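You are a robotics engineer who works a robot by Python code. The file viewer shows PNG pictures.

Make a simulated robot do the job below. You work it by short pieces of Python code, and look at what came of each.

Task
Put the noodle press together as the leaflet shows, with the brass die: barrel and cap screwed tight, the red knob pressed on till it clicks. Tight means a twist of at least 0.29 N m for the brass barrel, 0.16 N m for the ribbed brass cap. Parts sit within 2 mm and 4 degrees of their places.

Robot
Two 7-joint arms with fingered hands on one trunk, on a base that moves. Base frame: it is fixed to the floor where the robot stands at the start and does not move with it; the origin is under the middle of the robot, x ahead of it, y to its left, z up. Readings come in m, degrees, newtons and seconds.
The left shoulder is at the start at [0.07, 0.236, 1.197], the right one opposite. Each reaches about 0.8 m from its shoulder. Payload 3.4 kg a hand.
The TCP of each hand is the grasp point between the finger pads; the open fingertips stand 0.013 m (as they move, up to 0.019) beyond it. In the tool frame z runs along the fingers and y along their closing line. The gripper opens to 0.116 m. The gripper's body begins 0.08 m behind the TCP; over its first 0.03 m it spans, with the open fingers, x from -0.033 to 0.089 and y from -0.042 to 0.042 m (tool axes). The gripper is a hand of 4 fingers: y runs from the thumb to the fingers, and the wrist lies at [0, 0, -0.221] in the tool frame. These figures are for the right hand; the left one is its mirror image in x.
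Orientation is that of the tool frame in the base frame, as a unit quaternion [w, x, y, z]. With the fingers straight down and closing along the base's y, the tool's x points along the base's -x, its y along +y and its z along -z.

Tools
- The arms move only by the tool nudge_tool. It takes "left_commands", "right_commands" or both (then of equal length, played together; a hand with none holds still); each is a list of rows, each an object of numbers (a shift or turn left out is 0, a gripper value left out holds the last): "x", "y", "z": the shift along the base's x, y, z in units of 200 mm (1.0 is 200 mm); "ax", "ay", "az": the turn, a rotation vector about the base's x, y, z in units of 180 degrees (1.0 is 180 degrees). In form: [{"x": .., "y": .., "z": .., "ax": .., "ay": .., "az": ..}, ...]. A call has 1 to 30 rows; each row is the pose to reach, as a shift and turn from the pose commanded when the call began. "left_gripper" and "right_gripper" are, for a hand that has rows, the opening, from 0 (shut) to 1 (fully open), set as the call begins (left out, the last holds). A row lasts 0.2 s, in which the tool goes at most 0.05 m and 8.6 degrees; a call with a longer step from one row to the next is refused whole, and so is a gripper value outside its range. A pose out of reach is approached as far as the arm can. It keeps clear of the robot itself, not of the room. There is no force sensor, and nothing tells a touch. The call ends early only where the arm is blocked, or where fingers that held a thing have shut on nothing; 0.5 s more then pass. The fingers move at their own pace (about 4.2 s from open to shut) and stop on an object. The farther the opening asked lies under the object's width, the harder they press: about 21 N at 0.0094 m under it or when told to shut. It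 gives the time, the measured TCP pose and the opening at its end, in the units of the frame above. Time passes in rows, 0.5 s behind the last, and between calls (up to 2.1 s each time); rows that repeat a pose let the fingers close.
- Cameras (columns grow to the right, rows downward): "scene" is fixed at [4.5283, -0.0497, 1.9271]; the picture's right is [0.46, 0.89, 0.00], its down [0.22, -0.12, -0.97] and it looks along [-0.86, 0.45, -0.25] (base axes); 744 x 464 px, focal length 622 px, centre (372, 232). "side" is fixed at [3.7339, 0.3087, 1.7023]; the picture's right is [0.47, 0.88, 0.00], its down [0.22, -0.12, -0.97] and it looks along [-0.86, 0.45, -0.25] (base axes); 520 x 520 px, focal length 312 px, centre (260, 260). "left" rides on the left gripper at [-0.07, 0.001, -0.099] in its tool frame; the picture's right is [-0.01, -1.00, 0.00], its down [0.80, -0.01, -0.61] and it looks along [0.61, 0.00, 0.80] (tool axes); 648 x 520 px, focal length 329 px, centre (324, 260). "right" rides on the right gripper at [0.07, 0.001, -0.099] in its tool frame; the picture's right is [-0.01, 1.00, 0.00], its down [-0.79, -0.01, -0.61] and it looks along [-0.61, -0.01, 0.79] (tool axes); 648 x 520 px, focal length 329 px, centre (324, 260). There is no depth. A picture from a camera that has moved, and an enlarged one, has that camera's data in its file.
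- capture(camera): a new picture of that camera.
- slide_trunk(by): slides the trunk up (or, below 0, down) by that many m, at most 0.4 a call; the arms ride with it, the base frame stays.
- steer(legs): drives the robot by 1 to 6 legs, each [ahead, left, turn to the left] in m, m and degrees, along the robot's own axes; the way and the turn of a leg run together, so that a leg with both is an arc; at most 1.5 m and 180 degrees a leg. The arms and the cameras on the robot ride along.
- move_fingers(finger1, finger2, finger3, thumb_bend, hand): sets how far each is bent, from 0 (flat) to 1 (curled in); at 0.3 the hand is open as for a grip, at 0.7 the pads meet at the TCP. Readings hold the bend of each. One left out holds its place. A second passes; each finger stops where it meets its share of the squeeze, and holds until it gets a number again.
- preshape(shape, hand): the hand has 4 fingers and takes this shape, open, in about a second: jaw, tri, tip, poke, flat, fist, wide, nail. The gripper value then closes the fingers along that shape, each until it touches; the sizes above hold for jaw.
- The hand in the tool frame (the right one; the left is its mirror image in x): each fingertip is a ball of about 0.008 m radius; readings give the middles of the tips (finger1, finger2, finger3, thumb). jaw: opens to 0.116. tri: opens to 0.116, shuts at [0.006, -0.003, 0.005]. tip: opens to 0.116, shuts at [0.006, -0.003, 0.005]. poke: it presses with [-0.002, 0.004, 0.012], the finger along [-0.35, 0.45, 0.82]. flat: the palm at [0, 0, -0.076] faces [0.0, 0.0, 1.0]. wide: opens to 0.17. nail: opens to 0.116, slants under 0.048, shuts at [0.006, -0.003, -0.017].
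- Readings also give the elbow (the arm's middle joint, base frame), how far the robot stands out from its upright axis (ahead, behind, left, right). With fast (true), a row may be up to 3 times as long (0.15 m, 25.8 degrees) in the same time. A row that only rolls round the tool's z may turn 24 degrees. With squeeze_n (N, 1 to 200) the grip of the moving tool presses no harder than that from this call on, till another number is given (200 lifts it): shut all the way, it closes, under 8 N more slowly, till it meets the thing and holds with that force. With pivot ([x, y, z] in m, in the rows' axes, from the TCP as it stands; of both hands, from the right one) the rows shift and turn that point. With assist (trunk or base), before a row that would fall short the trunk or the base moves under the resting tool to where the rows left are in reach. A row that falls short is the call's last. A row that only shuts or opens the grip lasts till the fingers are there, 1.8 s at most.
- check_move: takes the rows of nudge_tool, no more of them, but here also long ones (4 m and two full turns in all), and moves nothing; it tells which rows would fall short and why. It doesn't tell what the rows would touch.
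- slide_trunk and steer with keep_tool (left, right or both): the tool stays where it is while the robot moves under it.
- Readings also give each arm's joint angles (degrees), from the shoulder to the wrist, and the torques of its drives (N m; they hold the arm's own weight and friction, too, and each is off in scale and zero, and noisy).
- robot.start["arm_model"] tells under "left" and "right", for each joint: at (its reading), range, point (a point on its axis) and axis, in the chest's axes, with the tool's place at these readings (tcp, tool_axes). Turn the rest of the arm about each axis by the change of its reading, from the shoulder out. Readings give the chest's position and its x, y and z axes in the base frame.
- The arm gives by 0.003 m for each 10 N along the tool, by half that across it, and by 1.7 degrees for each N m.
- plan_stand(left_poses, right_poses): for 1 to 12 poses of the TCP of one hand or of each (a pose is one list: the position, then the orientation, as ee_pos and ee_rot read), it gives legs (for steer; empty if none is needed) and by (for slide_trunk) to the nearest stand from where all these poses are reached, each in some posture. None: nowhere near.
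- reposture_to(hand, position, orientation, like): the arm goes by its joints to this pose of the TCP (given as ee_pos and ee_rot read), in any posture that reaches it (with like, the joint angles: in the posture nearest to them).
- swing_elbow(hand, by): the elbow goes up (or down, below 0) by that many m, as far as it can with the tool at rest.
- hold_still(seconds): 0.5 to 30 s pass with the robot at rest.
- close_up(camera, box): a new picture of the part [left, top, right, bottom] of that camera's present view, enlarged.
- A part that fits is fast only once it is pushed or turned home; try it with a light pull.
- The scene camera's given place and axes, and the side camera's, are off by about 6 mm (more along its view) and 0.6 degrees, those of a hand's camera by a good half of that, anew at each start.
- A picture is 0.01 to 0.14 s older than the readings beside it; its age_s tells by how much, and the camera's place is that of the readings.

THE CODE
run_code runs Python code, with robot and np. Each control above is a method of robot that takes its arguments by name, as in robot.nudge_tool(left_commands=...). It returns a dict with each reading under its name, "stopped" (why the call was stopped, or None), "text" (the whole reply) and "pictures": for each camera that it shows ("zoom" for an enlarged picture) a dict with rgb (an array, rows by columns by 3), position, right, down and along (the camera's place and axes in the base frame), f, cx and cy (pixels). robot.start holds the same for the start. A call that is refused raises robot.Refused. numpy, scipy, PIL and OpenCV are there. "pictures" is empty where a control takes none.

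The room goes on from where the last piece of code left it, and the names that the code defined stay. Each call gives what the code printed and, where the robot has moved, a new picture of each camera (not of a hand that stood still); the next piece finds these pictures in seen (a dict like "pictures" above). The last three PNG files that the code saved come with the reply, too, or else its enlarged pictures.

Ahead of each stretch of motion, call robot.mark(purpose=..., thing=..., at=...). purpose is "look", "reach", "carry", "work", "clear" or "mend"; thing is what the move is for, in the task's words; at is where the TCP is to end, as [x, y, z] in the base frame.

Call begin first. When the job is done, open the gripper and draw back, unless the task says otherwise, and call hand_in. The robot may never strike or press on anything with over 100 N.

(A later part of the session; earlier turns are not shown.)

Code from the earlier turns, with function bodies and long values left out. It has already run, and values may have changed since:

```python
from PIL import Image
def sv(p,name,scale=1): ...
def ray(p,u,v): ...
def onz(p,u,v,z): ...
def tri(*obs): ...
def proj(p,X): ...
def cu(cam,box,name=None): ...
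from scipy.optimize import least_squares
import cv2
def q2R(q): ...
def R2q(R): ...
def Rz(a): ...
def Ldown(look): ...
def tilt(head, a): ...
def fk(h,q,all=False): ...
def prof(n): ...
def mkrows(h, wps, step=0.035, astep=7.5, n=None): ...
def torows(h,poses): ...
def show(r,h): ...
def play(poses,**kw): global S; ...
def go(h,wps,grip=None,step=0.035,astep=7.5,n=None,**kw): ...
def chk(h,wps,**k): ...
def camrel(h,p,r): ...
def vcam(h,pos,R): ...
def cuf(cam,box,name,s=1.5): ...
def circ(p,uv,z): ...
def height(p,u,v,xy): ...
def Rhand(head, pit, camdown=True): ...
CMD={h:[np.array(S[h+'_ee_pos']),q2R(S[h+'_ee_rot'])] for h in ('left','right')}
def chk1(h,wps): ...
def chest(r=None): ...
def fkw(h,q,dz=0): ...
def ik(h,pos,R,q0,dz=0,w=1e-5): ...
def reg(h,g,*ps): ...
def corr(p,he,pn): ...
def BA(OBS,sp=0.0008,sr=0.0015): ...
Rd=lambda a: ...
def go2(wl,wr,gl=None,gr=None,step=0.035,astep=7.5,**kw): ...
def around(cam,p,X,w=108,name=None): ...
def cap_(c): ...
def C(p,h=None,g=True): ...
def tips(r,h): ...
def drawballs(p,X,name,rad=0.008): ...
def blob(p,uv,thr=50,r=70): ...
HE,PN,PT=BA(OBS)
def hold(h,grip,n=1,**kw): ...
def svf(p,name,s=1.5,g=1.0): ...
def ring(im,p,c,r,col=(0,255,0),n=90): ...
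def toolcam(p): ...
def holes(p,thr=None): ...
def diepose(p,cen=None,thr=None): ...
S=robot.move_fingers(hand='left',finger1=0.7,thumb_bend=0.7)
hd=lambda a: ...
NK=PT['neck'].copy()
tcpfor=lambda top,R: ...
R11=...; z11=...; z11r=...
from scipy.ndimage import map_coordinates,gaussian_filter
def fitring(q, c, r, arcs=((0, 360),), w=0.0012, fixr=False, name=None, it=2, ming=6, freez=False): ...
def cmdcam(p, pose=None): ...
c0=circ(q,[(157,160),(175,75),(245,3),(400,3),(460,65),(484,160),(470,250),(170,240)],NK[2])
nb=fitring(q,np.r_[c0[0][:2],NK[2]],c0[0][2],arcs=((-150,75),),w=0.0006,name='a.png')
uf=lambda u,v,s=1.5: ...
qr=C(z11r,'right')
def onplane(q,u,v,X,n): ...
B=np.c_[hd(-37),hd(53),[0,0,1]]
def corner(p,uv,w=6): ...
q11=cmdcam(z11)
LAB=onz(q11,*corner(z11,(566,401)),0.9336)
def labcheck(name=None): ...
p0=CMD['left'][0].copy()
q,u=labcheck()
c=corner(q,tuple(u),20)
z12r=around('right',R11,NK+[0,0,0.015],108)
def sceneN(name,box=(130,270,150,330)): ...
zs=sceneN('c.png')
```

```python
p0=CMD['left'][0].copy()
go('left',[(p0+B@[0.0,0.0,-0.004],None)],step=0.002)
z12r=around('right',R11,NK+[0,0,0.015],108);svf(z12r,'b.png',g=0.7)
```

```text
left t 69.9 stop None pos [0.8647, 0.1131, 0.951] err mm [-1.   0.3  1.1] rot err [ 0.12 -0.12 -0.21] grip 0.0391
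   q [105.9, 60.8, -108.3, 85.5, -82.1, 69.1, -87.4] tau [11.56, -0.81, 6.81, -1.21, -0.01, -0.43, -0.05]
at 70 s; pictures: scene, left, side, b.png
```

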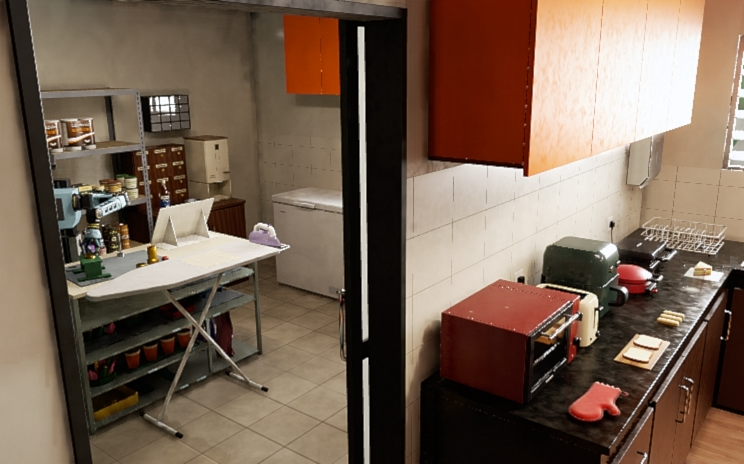

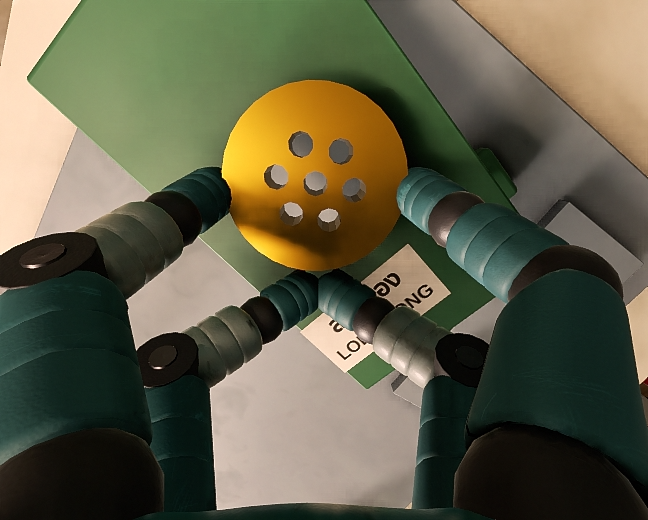

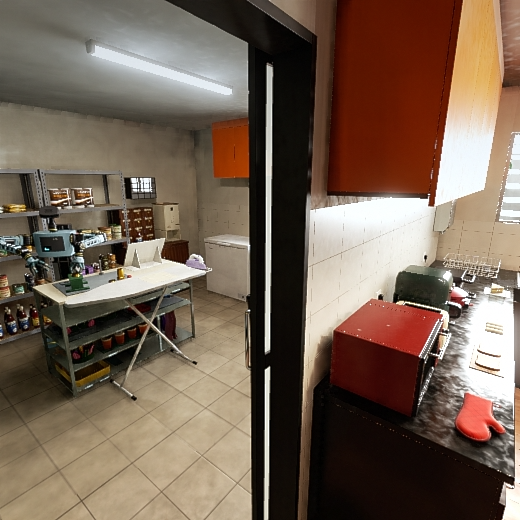

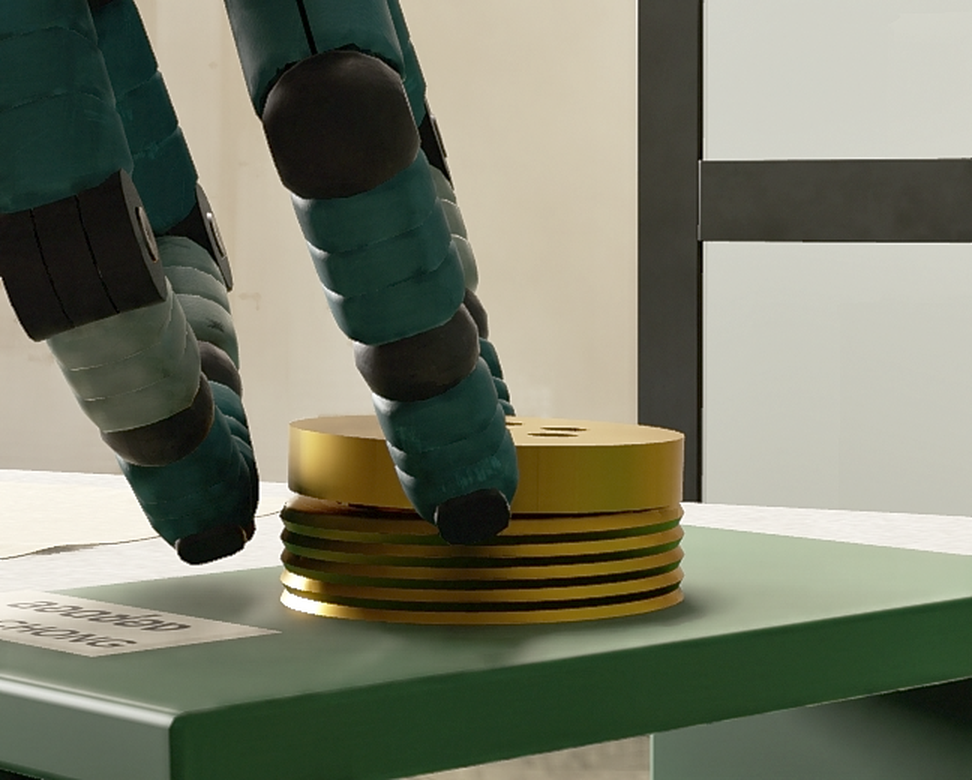

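```python
robot.mark(purpose='clear',thing='brass die',at=[0.86,0.15,1.02])
hold('left',0.064/0.116)
p0=CMD['left'][0].copy()
go('left',[(p0+[-0.003,0.002,0.035],None),([0.858,0.14,1.01],Ldown(175))],step=0.03,astep=8.4)
z13r=around('right',R11,NK+[0,0,0.015],108);svf(z13r,'b.png',g=0.7)
```

```text
left t 71.4 stop None pos [0.8649, 0.1134, 0.9507] err mm [-0.8  0.6  0.8] rot err [ 0.06 -0.22  0.01] grip 0.0641
   q [105.8, 60.7, -108.3, 85.3, -82.1, 69.1, -87.5] tau [11.04, -1.08, 6.29, -0.78, 0.02, -0.27, -0.03]
left t 73.4 stop None pos [0.8574, 0.1397, 1.0105] err mm [-0.6 -0.3  0.5] rot err [-0.22  0.24  0.07] grip 0.0643
   q [112.5, 48.6, -110.6, 66.8, -75.1, 92.6, -62.3] tau [13.36, -2.12, 5.38, -1.81, 0.0, 0.01, -0.02]
at 73 s; pictures: scene, left, side, b.png
```

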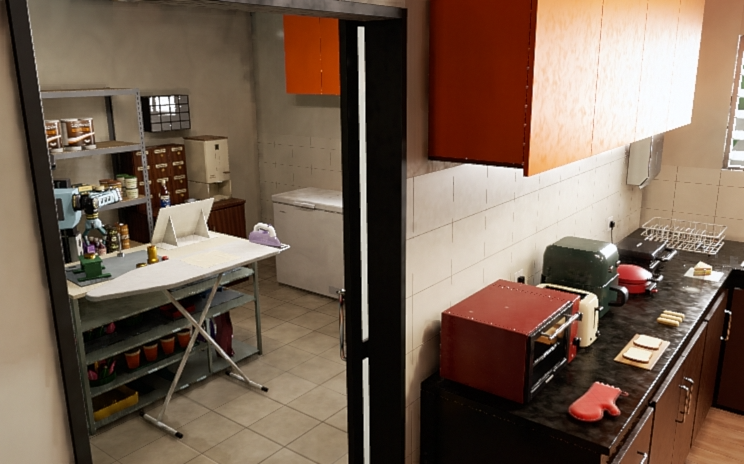

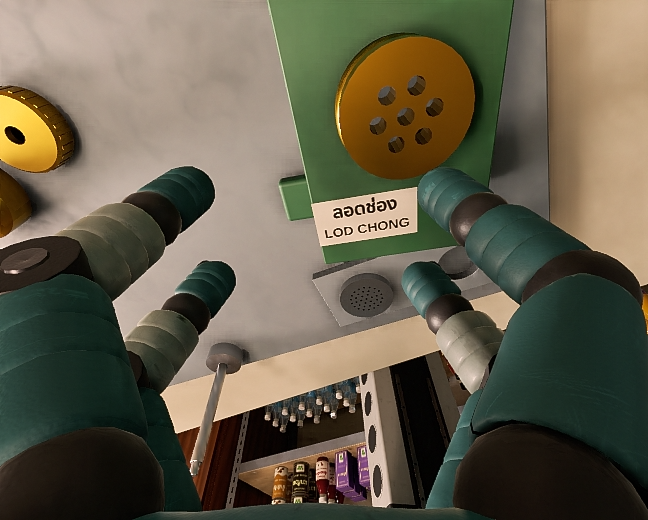

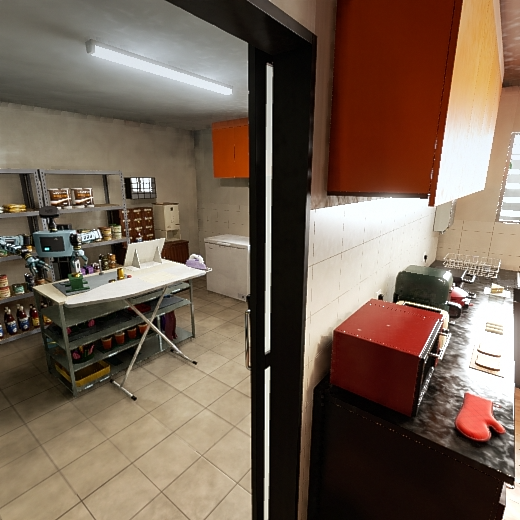

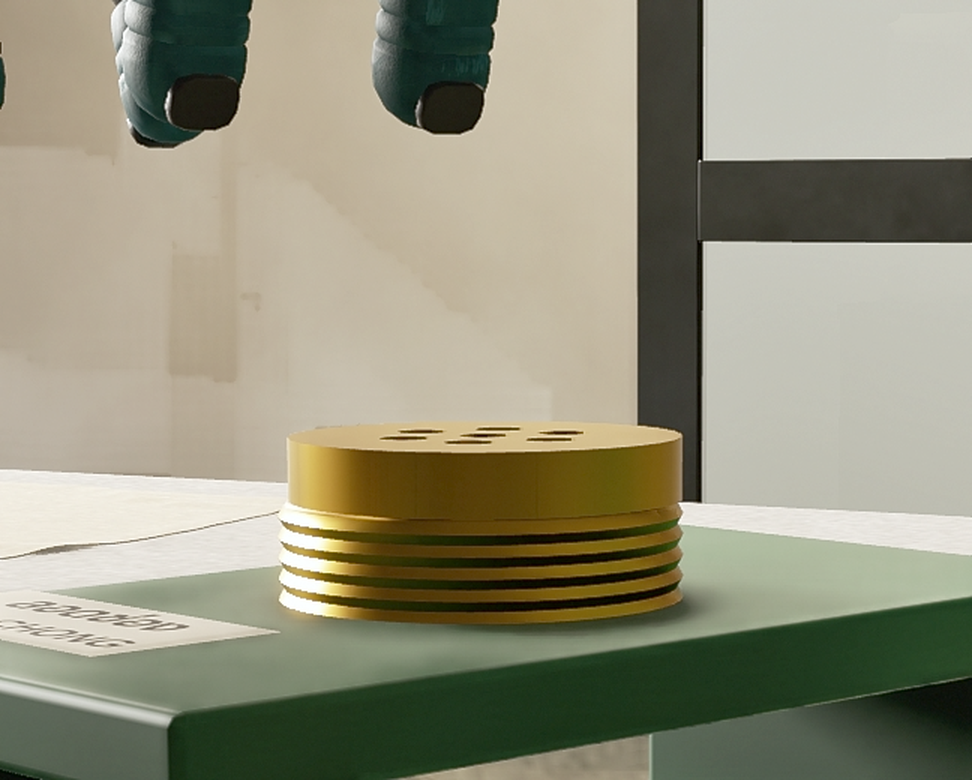

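```python
P13=[CMD['left'][0].copy(),CMD['left'][1]]
z13=cu('left',[300,25,490,185]);z13l=cu('left',[300,170,430,274])
q=cmdcam(z13);d13=fitring(q,[0.8815,0.100,0.9567],0.0281,arcs=((-80,80),),w=0.002,name='a.png');print(d13)
d13=fitring(q,d13[0],0.0281,arcs=((110,330),),w=0.0015,freez=True,name='a.png');print(d13)
q=cmdcam(z13l);Lq=cmdcam(seen['left']);LB=[]
for uv in ((417,187),(417,231),(321,246),(313,203)):
    X=onz(Lq,*uv,0.9336);LB.append(onz(q,*corner(q,tuple(proj(q,X)),10),d13[0][2]-0.0228))
LB=np.array(LB);print(LB)
robot.mark(purpose='reach',thing='brass barrel',at=[0.818,0.438,0.908])
W=[([0.84,0.28,1.01],Ldown(287)),([0.817,0.438,0.975],Ldown(40))]
print(len(mkrows('left',W,astep=8.4)))
go('left',W,astep=8.4,grip=0.06/0.116)
L14=cap_('left');q=cmdcam(L14)
z14=around('left',q,PT['barrel'],200,'b.png')
b14=fitring(cmdcam(z14),PT['barrel'],0.0222,w=0.003,name='c.png');print(b14)
```

```text
(array([0.8827, 0.1006, 0.9567]), np.float64(0.02799605263388146), 75, 4.142979254221149e-05)
(array([0.8825, 0.1004, 0.9557]), 0.0281, 110, 3.419591266443957e-05)
[[0.8389 0.0866 0.9329]
 [0.809  0.0838 0.9329]
 [0.8033 0.1432 0.9329]
 [0.8332 0.1463 0.9329]]
30
left t 80.0 stop None pos [0.8172, 0.4377, 0.9752] err mm [ 0.2 -0.3  0.2] rot err [-0.22 -0.08  0.09] grip 0.0593
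   q [118.7, 72.6, -121.7, 50.5, -80.9, 92.0, 122.4] tau [7.9, -5.58, 4.74, -1.31, 0.07, 0.08, -0.1]
(array([0.8172, 0.4397, 0.9315]), np.float64(0.023346392176258297), 180, 0.0002187961263034853)
at 80 s; pictures: scene, left, side, a.png, b.png, c.png
```

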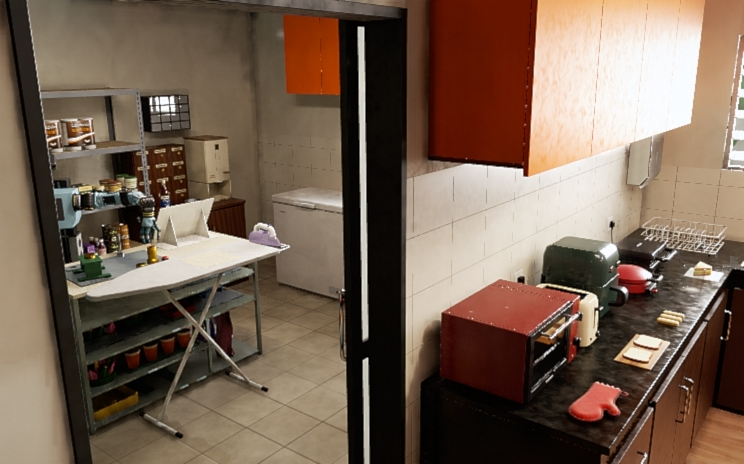

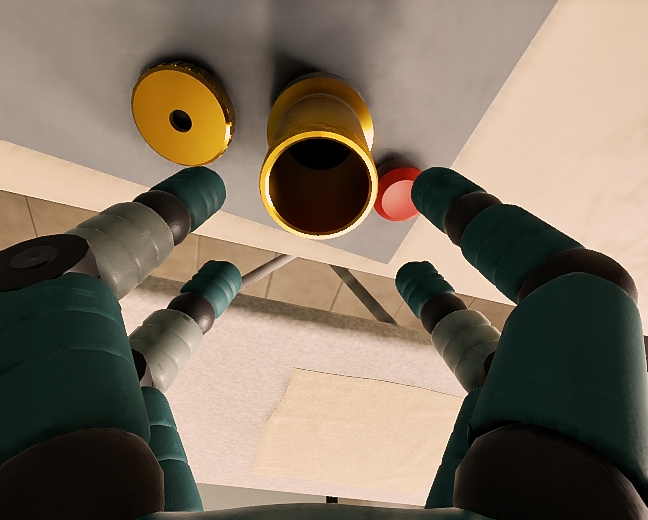

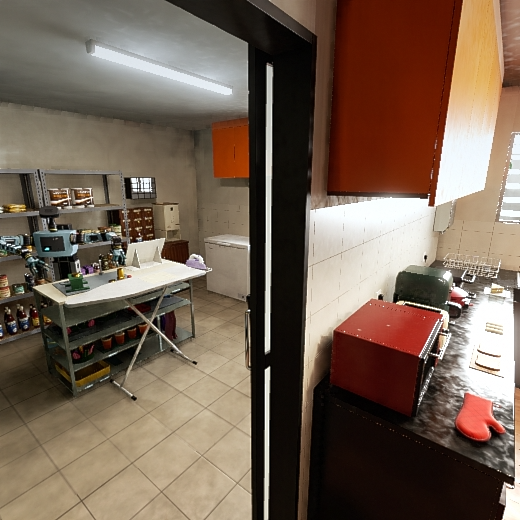

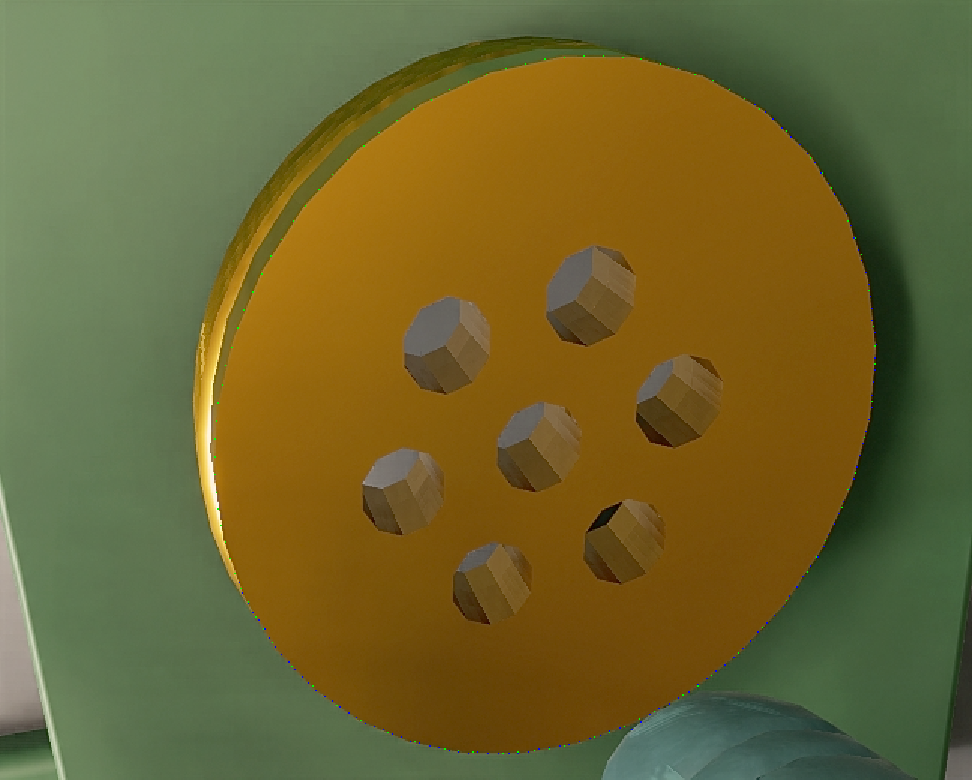

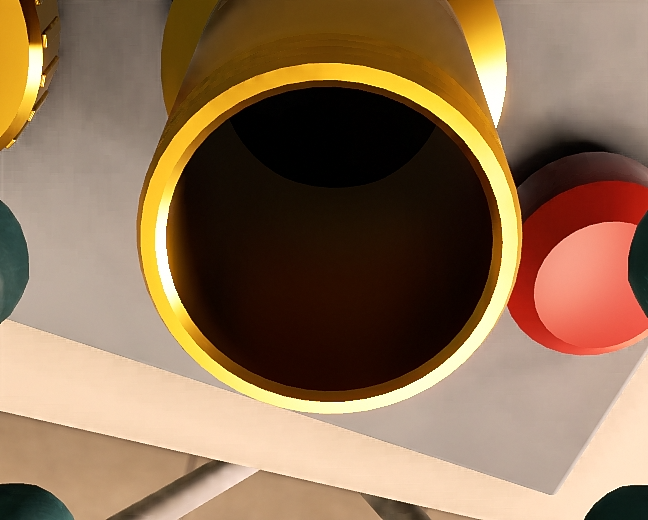

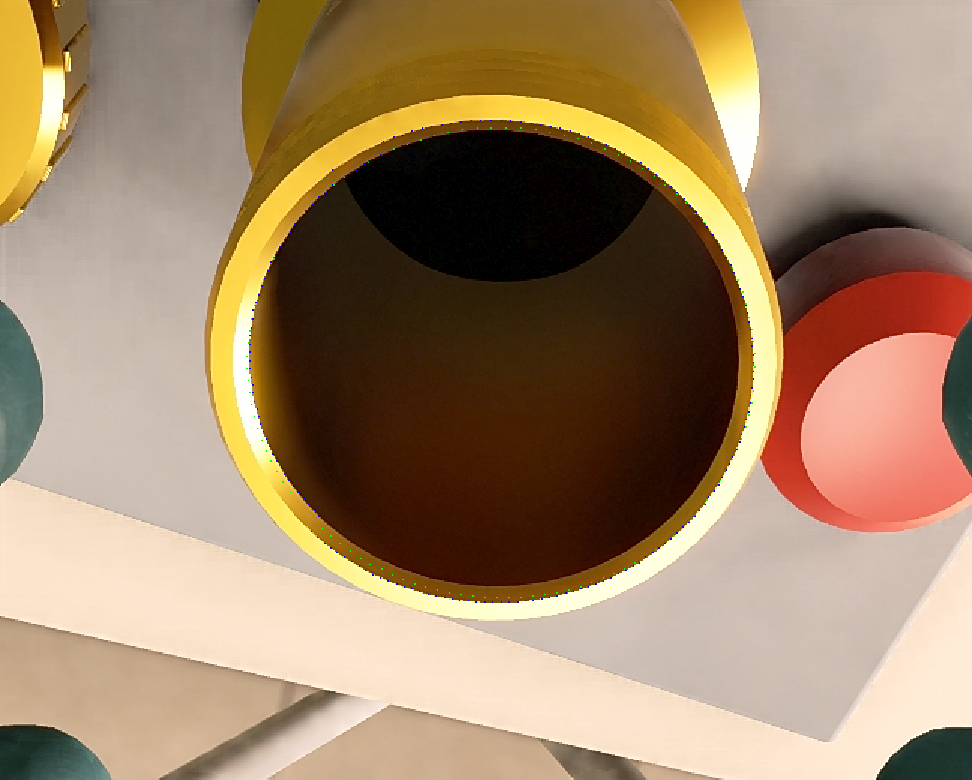

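```python
P14=[CMD['left'][0].copy(),CMD['left'][1]]
q14c=cmdcam(around('left',cmdcam(L14),PT['cap'],150));q14=cmdcam(z14)
c0=circ(q14,[(141,235),(200,108),(328,63),(460,113),(518,237),(470,357),(330,414),(195,362)],0.9315);print(c0)
b14=fitring(q14,np.r_[c0[0][:2],0.9315],c0[0][2],w=0.0005);print(b14)
p=b14[0]-Ldown(40).apply([0.001,0,0]);p[2]=0.908
go('left',[(p,None)],step=0.022)
z15=cu('left',[190,185,450,395],'a.png');q15=cmdcam(z15)
b15=fitring(q15,b14[0],b14[1],w=0.001,name='b.png');print(b15)
hold('left',0,n=2);print(S['left_fingertips'],S['left_bend'])
z16=cu('left',[190,185,450,395]);q16=cmdcam(z16);L16=cap_('left');P16=[CMD['left'][0].copy(),CMD['left'][1]]
b16=fitring(q16,b15[0],b15[1],w=0.001,name='c.png');print(b16)
z16b=cu('left',[230,80,410,225])
```

```text
(array([0.8177, 0.4392, 0.0261]), np.float64(0.00014263362895751072))
(array([0.8176, 0.4391, 0.9315]), np.float64(0.026011787935634346), 167, 2.3968358400815182e-05)
left t 81.5 stop None pos [0.8173, 0.4397, 0.9077] err mm [ 0.4  1.2 -0.3] rot err [-0.22 -0.08 -0.01] grip 0.0593
   q [108.9, 73.4, -122.0, 51.5, -77.0, 82.4, 122.3] tau [7.94, -3.22, 4.64, -1.32, 0.09, -0.06, -0.06]
(array([0.8182, 0.4398, 0.9315]), np.float64(0.026499059356269273), 171, 3.945977824693081e-05)
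left t 83.7 stop None pos [0.8182, 0.4384, 0.9064] err mm [ 1.3 -0.1 -1.6] rot err [-0.15  0.07 -0.12] grip 0.0347
   q [108.8, 73.5, -122.0, 51.6, -77.0, 82.3, 122.3] tau [9.38, -2.84, 5.05, -1.69, -0.11, -0.08, 0.0]
[[-0.0195, 0.0248, 0.0044], [0.0193, 0.025, 0.0038], [0.0191, -0.023, 0.0042], [-0.0191, -0.0247, 0.0042]] [0.58, 0.59, 0.6, 0.58]
(array([0.8187, 0.4403, 0.9315]), np.float64(0.02679537075289665), 176, 4.778657222703764e-05)
at 84 s; pictures: scene, left, side, a.png, b.png, c.png
```

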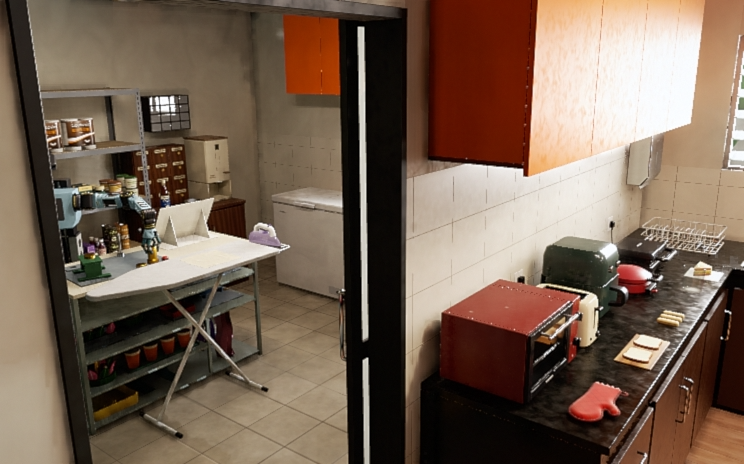

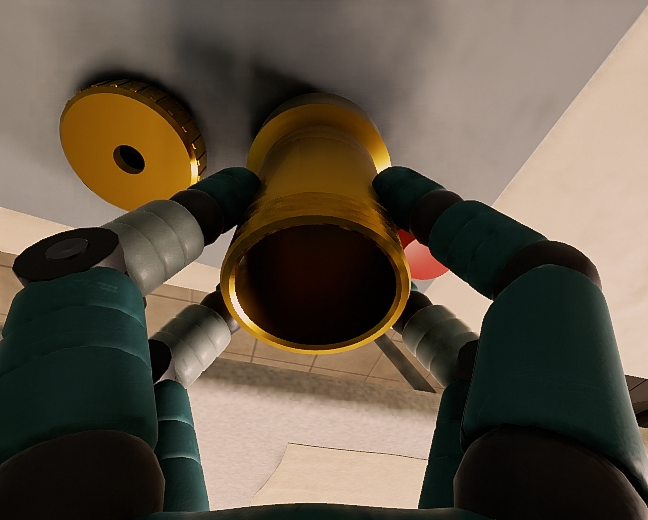

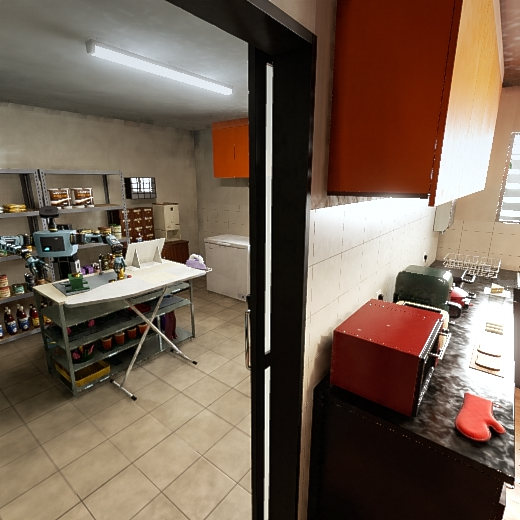

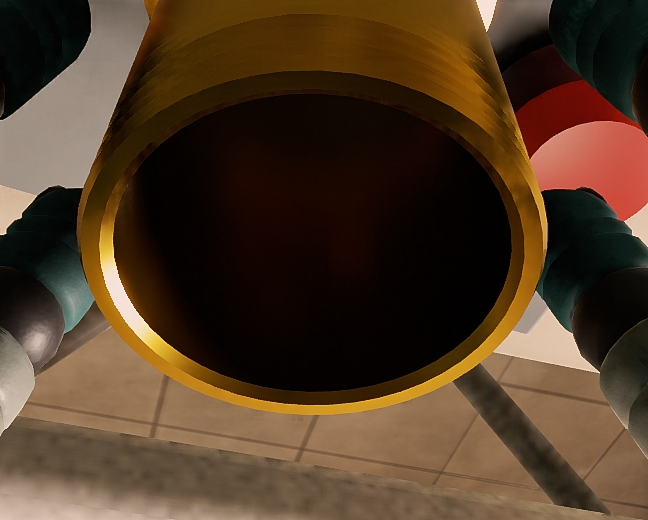

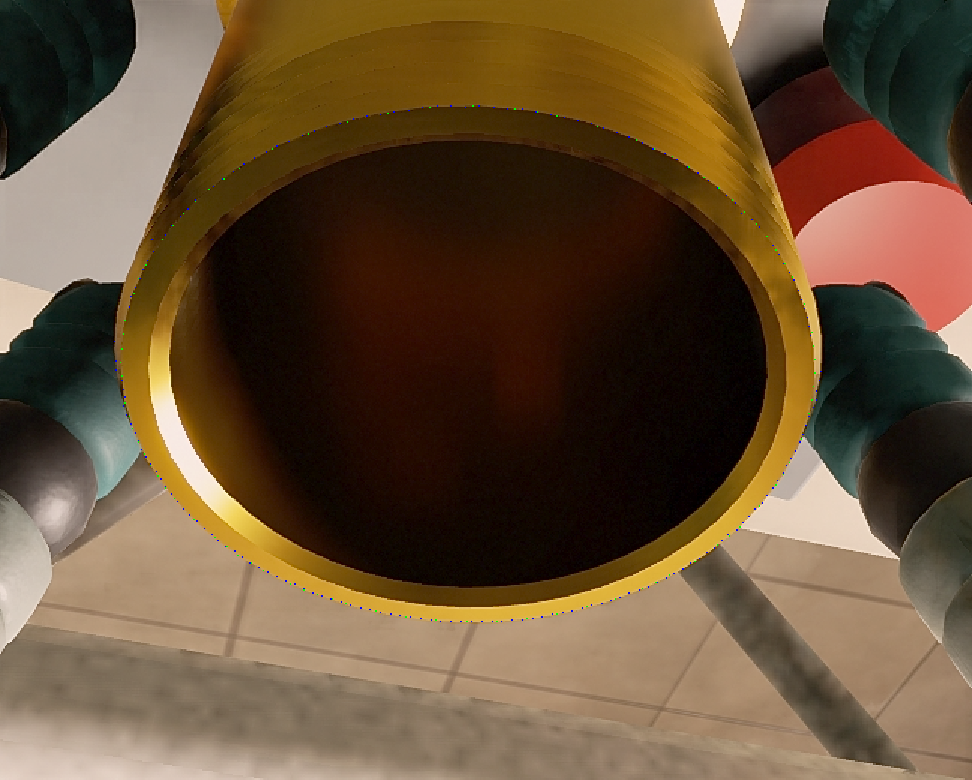

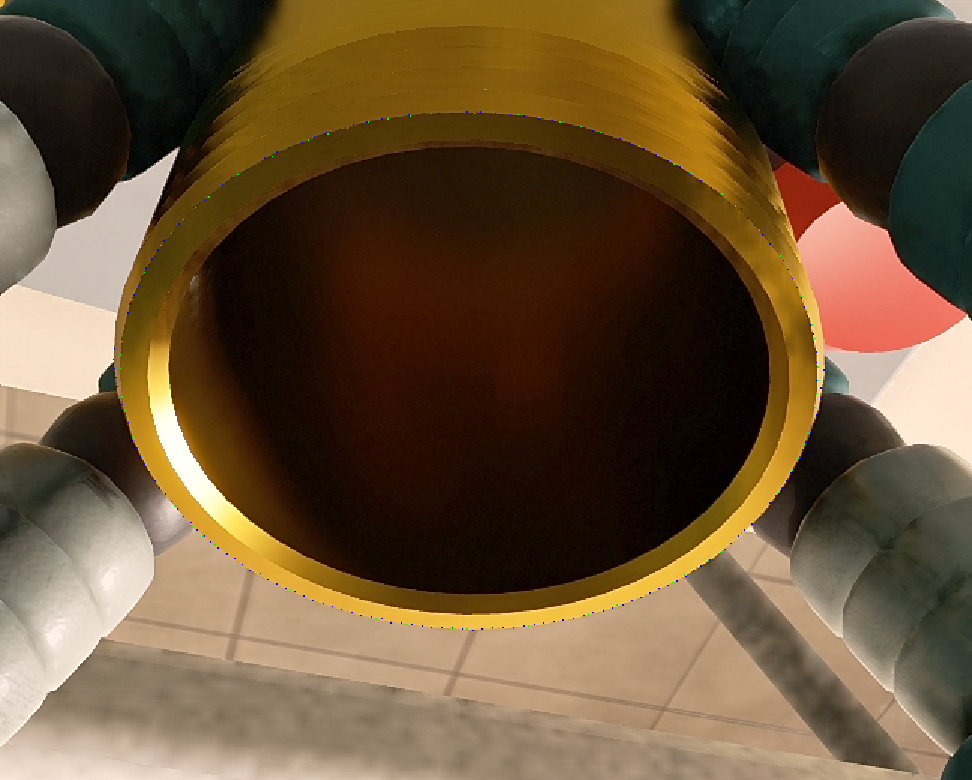

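```python
NK=np.array([0.882,0.1008,0.9472])
robot.mark(purpose='carry',thing='brass barrel',at=[0.8812,0.1002,1.02])
go('left',[(CMD['left'][0]+[0,0,0.03],None)],step=0.015)
def barrelpose(name=None):
    q=cmdcam(cu('left',[190,185,450,395]),P16)
    b=fitring(q,b16[0],b16[1],w=0.0008,freez=True,name=name); print('in-hand shift mm',P16[1].inv().apply(b[0]-b16[0])*1000,b[2:]); return b
b=barrelpose()
if abs(b[0][2]-b16[0][2])<0.003 and S['left_grip_width']>0.03:
    go('left',[([0.825,0.40,1.01],None),([0.865,0.2,1.055],None),([0.8812,0.1002,1.052],None),([0.8812,0.1002,1.04],None)],step=0.03)
    b=barrelpose('a.png')
    R17=cap_('right');z17r=around('right',R17,NK+[0,0,0.025],108);svf(z17r,'b.png',g=0.7)
    zs17=sceneN('c.png',(100,280,150,330))
```

```text
left t 85.0 stop None pos [0.8166, 0.4389, 0.9364] err mm [-0.3  0.4 -1.6] rot err [-0.15  0.07 -0.12] grip 0.0347
   q [113.0, 74.2, -120.5, 52.5, -80.0, 87.0, 123.1] tau [10.93, -4.66, 6.28, -1.37, 0.03, 0.04, -0.05]
in-hand shift mm [0.1227 0.2026 0.1484] (167, 7.315791651476763e-05)
left t 88.7 stop None pos [0.8826, 0.1004, 1.0399] err mm [ 1.4  0.2 -0.1] rot err [-0.04  0.11 -0.12] grip 0.0347
   q [113.3, 36.1, -113.0, 51.9, -70.0, 94.6, 159.5] tau [17.11, -1.03, 6.01, -2.33, 0.06, -0.07, -0.03]
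in-hand shift mm [0.0404 0.1944 0.1106] (164, 7.709329506638656e-05)
at 89 s; pictures: scene, left, side, a.png, b.png, c.png
```

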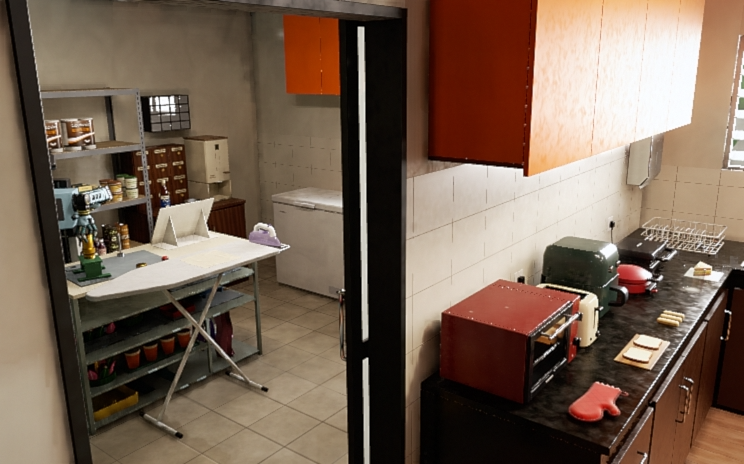

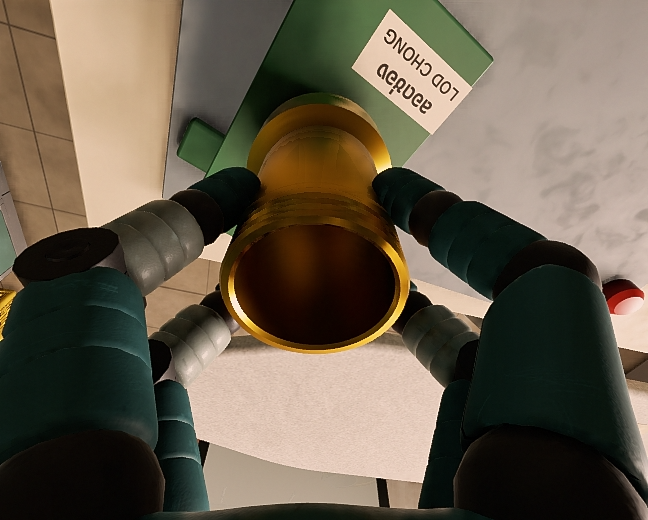

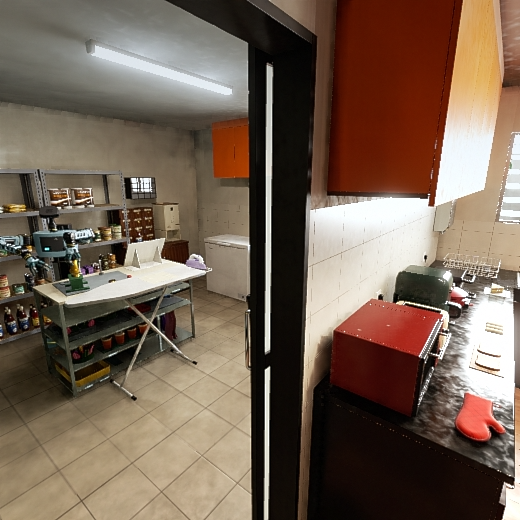

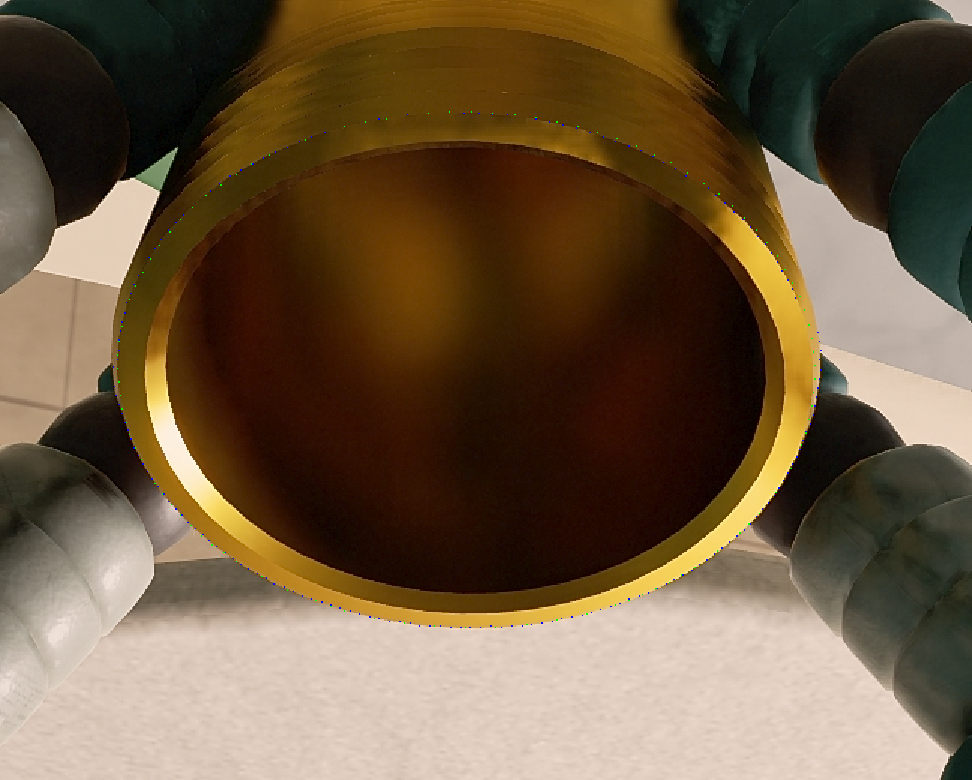

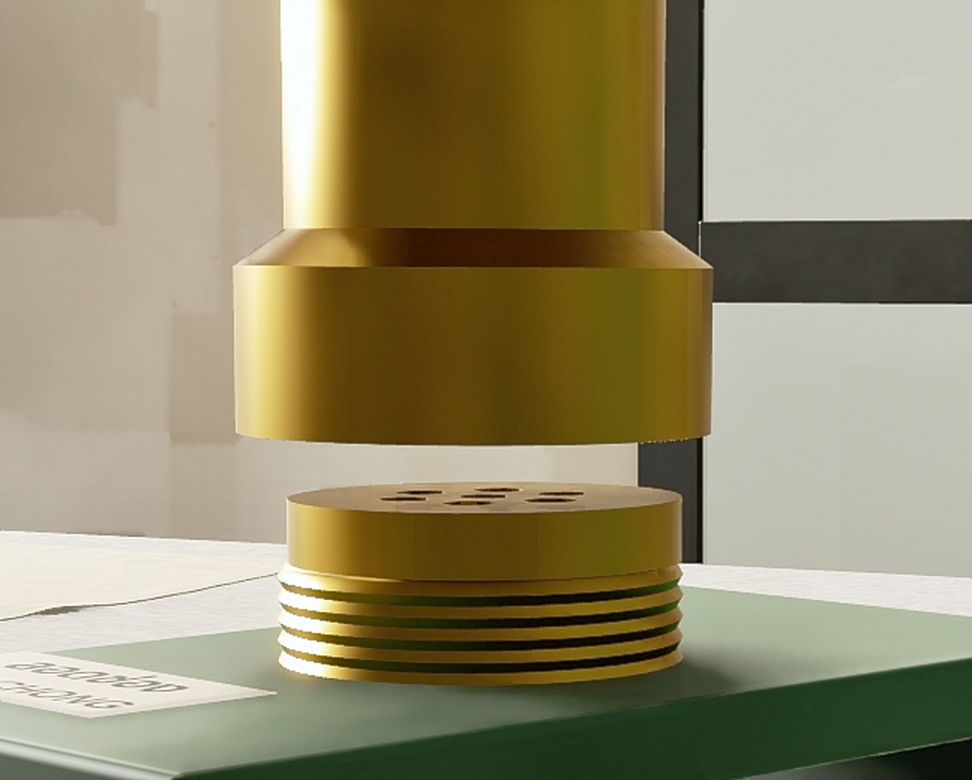

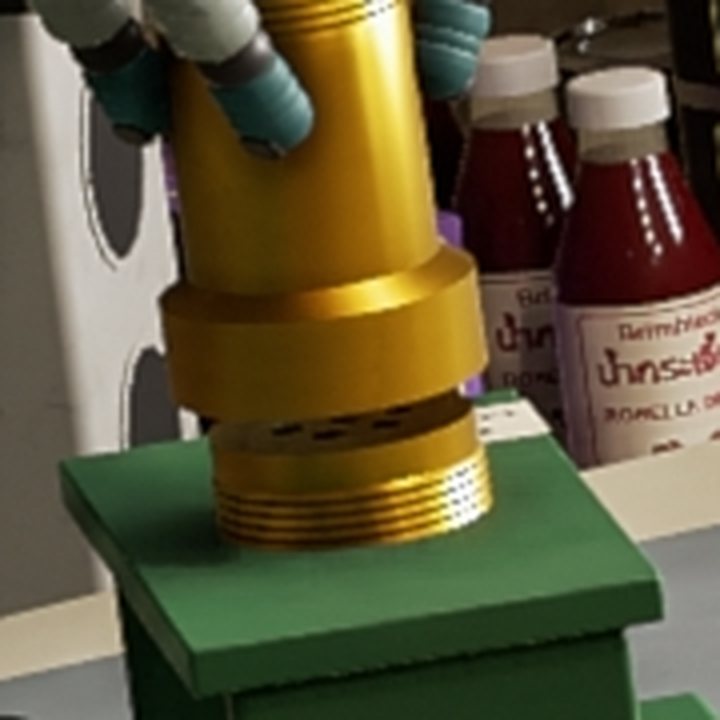

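```python
def standoff():
    Lq=cmdcam(cap_('left')); z=cmdcam(around('left',Lq,LB.mean(0),190)); U=[];X=[]
    for x in LB:
        u=proj(z,x)
        if 14<u[0]<634 and 14<u[1]<506:
            c=corner(z,tuple(u),13);c=corner(z,tuple(c-.5),6);U.append(c);X.append(x)
    s=least_squares(lambda d:np.concatenate([proj(z,NK+Rz(d[3]).apply(x-NK)+d[:3])-u for x,u in zip(X,U)]),np.zeros(4),x_scale=[1e-3]*3+[1])
    print('stand shift in cmd frame mm',s.x[:3]*1000,'deg',s.x[3],s.fun.round(1)); return s.x
so=standoff()
q=cmdcam(cu('left',[230,80,410,225]))
c=fitring(q,np.r_[NK[:2],0.9651+0.024],0.0339,arcs=((130,310),),w=0.002,fixr=True,name='a.png',ming=2);print(c,(NK+so[:3]-c[0])@B*1000)
print('top',(NK+so[:3]-(CMD['left'][0]+b[0]-P16[0]))@B*1000)
def edges(p,v,u0,u1):
    im=gaussian_filter(p['rgb'].astype(float),(0.7,0.7,0));g=np.linalg.norm(np.gradient(im[v,u0:u1],axis=0),axis=1);i=np.argmax(g[1:-1])+1
    return u0+i+.5+0.5*(g[i-1]-g[i+1])/(g[i-1]-2*g[i]+g[i+1])
def yof(p,u,v): return onplane(p,u,v+.5,NK,np.array([1.,0,0]))[1]*1000
for nm,(vl,ul),(vr,ur) in (('tube',(155,195),(148,258)),('collar',(185,191),(177,270)),('neck',(228,204),(220,273)),('die',(215,202),(206,269))):
    print(nm,np.mean([(yof(zs17,edges(zs17,vl+k,ul-3,ul+4),vl+k)+yof(zs17,edges(zs17,vr+k,ur-3,ur+4),vr+k))/2 for k in (-2,-1,0,1,2)]))
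```

```text
stand shift in cmd frame mm [0.7521 0.1367 2.9244] deg -0.1445731039534939 [-4.2 -5.6  0.7  6.   3.2 -0.5  0.4 -0.5]
(array([0.8813, 0.1009, 0.9891]), 0.0339, 81, 6.349402024795336e-05) [  1.1392   0.898  -38.9756]
top [   0.2326   -1.0315 -113.2651]
tube 87.30631690723025
collar 89.66722773185793
neck 91.33620987017828
die 90.97903784464322
at 89 s; pictures: a.png
```

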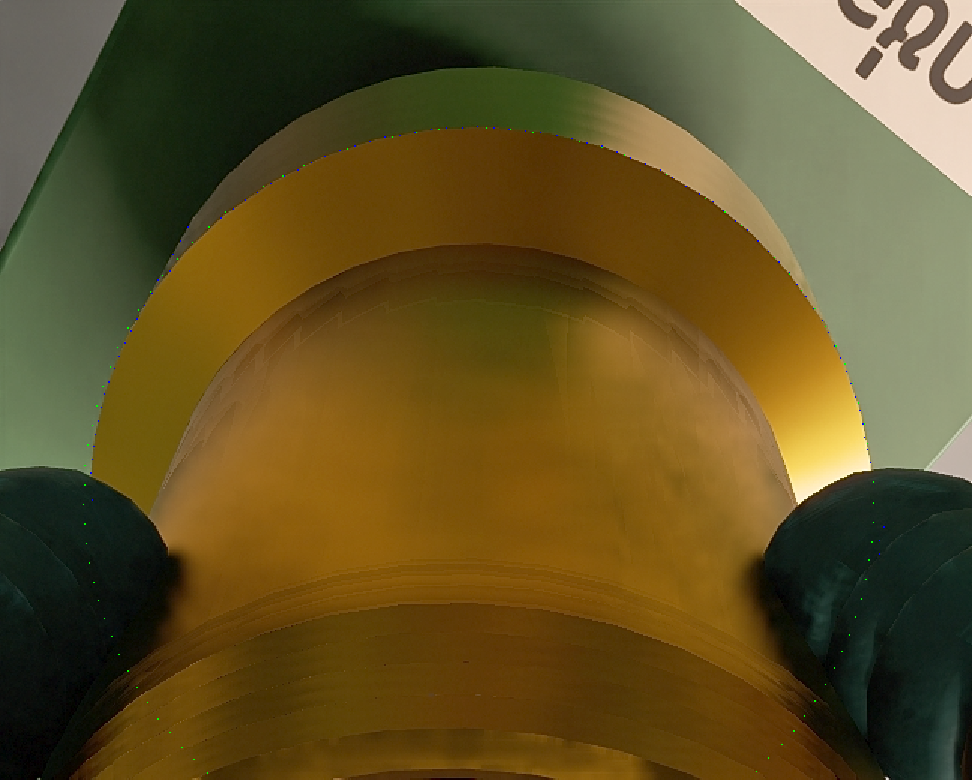

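```python
def quad(p,U,w=9):
    im=gaussian_filter(p['rgb'][...,0].astype(float),0.8);U=np.array(U,float);c=U.mean(0);Ls=[]
    for i in range(4):
        a,b_=U[i],U[(i+1)%4];t=(b_-a)/np.linalg.norm(b_-a);n=np.array([-t[1],t[0]]);n*=np.sign(n@(a-c));P=[]
        for f in np.linspace(0.12,0.88,40):
            ss=np.arange(-w,w+.01,0.25);uv=a+f*(b_-a)+ss[:,None]*n-.5
            if uv.min()<1 or uv[:,0].max()>646 or uv[:,1].max()>518: continue
            v=map_coordinates(im,[uv[:,1],uv[:,0]],order=3);g=-np.gradient(v);P.append(uv[np.argmax(g)]+.5)
        vx,vy,x0,y0=cv2.fitLine(np.array(P,'float32'),cv2.DIST_L1,0,0.01,0.001).ravel();Ls.append(np.cross([x0,y0,1],[x0+100*vx,y0+100*vy,1]))
    out=[np.cross(Ls[i-1],Ls[i]) for i in range(4)];return np.array([o[:2]/o[2] for o in out])
q=cmdcam(z13l,P13);U=quad(q,[proj(q,x) for x in LB],14);U=quad(q,U,5)
LB=np.array([onz(q,*u,0.9332) for u in U]);print(LB,[np.linalg.norm(LB[i]-LB[i-1]) for i in range(4)])
def standoff(w=200):
    Lq=cmdcam(cap_('left')); z=cmdcam(around('left',Lq,LB.mean(0),w))
    U=quad(z,[proj(z,x) for x in LB],12);U=quad(z,U,4)
    s=least_squares(lambda d:np.concatenate([proj(z,NK+Rz(d[3]).apply(x-NK)+d[:3])-u for x,u in zip(LB,U)]),np.zeros(4),x_scale=[1e-3]*3+[1])
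    print('stand shift in cmd frame mm',s.x[:3]*1000,'deg',s.x[3],s.fun.round(1)); 
    im=z['rgb'].copy()
    for u in U: cv2.circle(im,(int(u[0]),int(u[1])),3,(255,0,0),1)
    Image.fromarray(im).save('lab.png');return s.x
so=standoff()
q=cmdcam(cu('left',[230,80,410,225]))
c=fitring(q,np.r_[0.881,0.1006,0.9557+so[2]+0.0091+0.024],0.0335,arcs=((125,315),),w=0.0008,ming=2);print(c,(NK+so[:3]-c[0])@B*1000)
a=np.mean([cu('scene',[50,220,174,297])['rgb'].astype(float) for k in range(2)],0)
# rectify scene view onto the vertical plane through the neck
ys=np.arange(0.045,0.14,0.0001);zz_=np.arange(1.03,0.92,-0.0001)
o=zs17['position'];d=np.stack(np.broadcast_arrays(NK[0]-o[0],ys[None,:]-o[1],zz_[:,None]-o[2]),-1);dz=d@zs17['along']
U=zs17['cx']+zs17['f']*(d@zs17['right'])/dz-.5;V=zs17['cy']+zs17['f']*(d@zs17['down'])/dz-.5
Image.fromarray(cv2.remap(a.astype('uint8'),U.astype('float32'),V.astype('float32'),cv2.INTER_CUBIC)).save('a.png')
```

```text
[[0.839  0.0867 0.9332]
 [0.8092 0.0838 0.9332]
 [0.8034 0.1436 0.9332]
 [0.8334 0.1464 0.9332]] [np.float64(0.05996533216038217), np.float64(0.02995853936056184), np.float64(0.06006708975511862), np.float64(0.03005899744131963)]
stand shift in cmd frame mm [0.7778 1.3604 1.0774] deg 0.007163254728429747 [ 0.3 -0.1 -0.3 -0.   0.2  0.  -0.2  0. ]
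(array([0.8806, 0.1005, 0.9899]), np.float64(0.03327836082208091), 84, 3.432157381118642e-05) [  0.7505   2.6629 -41.6   ]
at 89 s; pictures: lab.png, a.png
```

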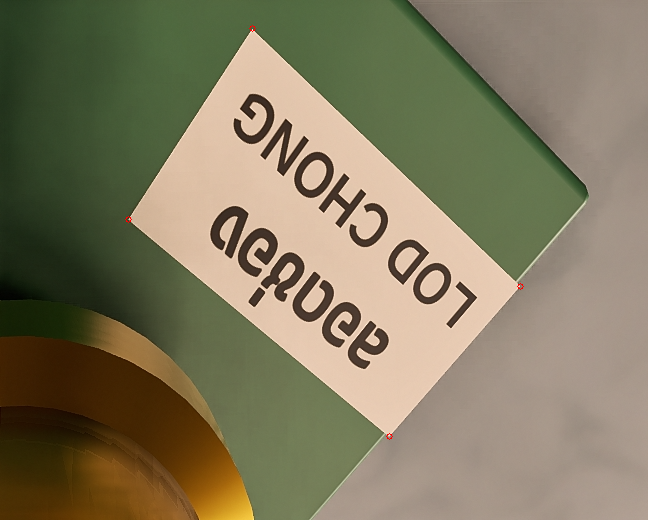

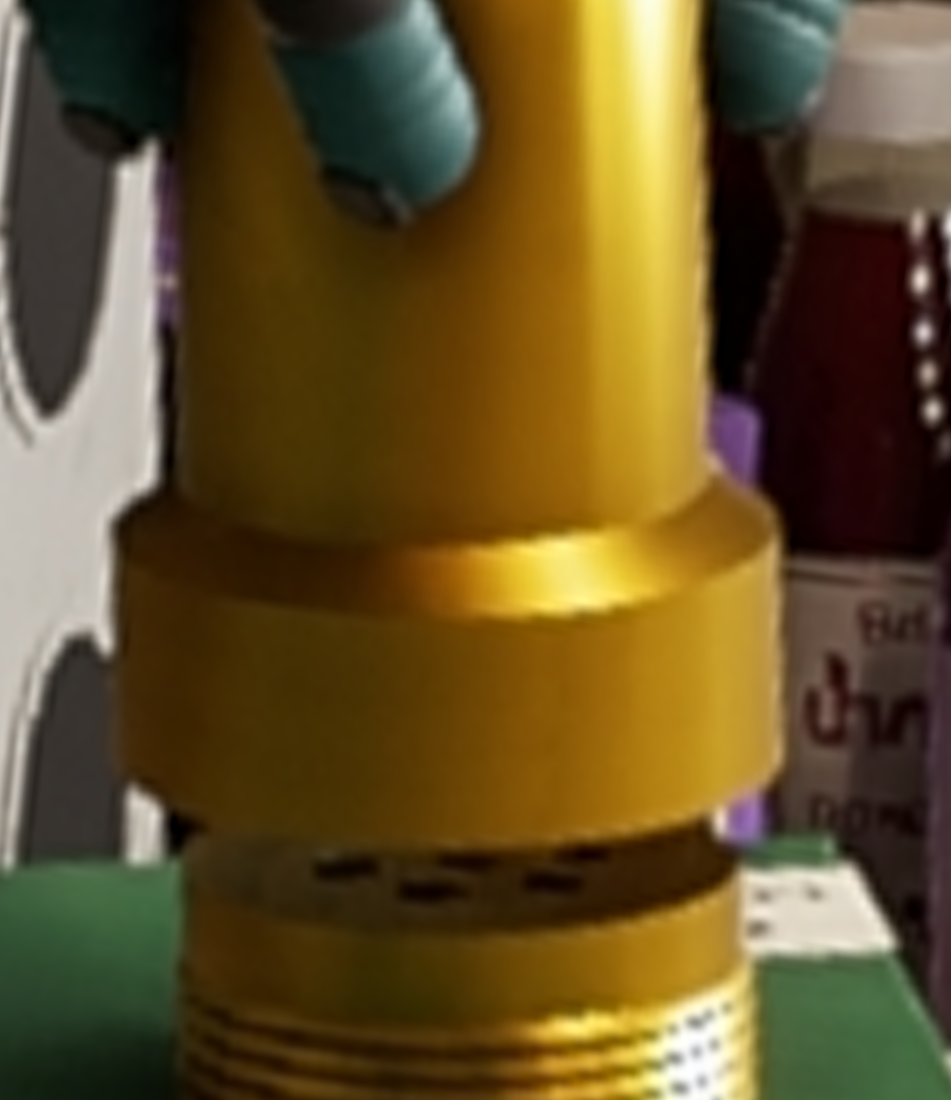

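```python
p=CMD['left'][0]+[0.0024,0.0016,0]
go('left',[(p-[0,0,0.004],None),(p-[0,0,0.0195],None)],step=0.004)
b=barrelpose();so=standoff()
z18r=around('right',R17,NK+[0,0,0.025],108);svf(z18r,'b.png',g=0.7)
```

```text
left t 91.2 stop None pos [0.8844, 0.1013, 1.0217] err mm [ 0.8 -0.5  1.2] rot err [-0.15  0.07 -0.12] grip 0.0347
   q [111.7, 37.1, -113.2, 53.3, -70.5, 92.4, 159.7] tau [17.84, -0.92, 5.98, -2.44, -0.01, -0.06, -0.03]
in-hand shift mm [0.0423 0.132  0.0768] (163, 6.029612188405628e-05)
stand shift in cmd frame mm [ 1.4107  1.3554 -0.0178] deg 0.06418940280704868 [ 0.3  0.1 -0.3 -0.1  0.2  0.1 -0.2 -0. ]
at 91 s; pictures: scene, left, side, lab.png, b.png
```

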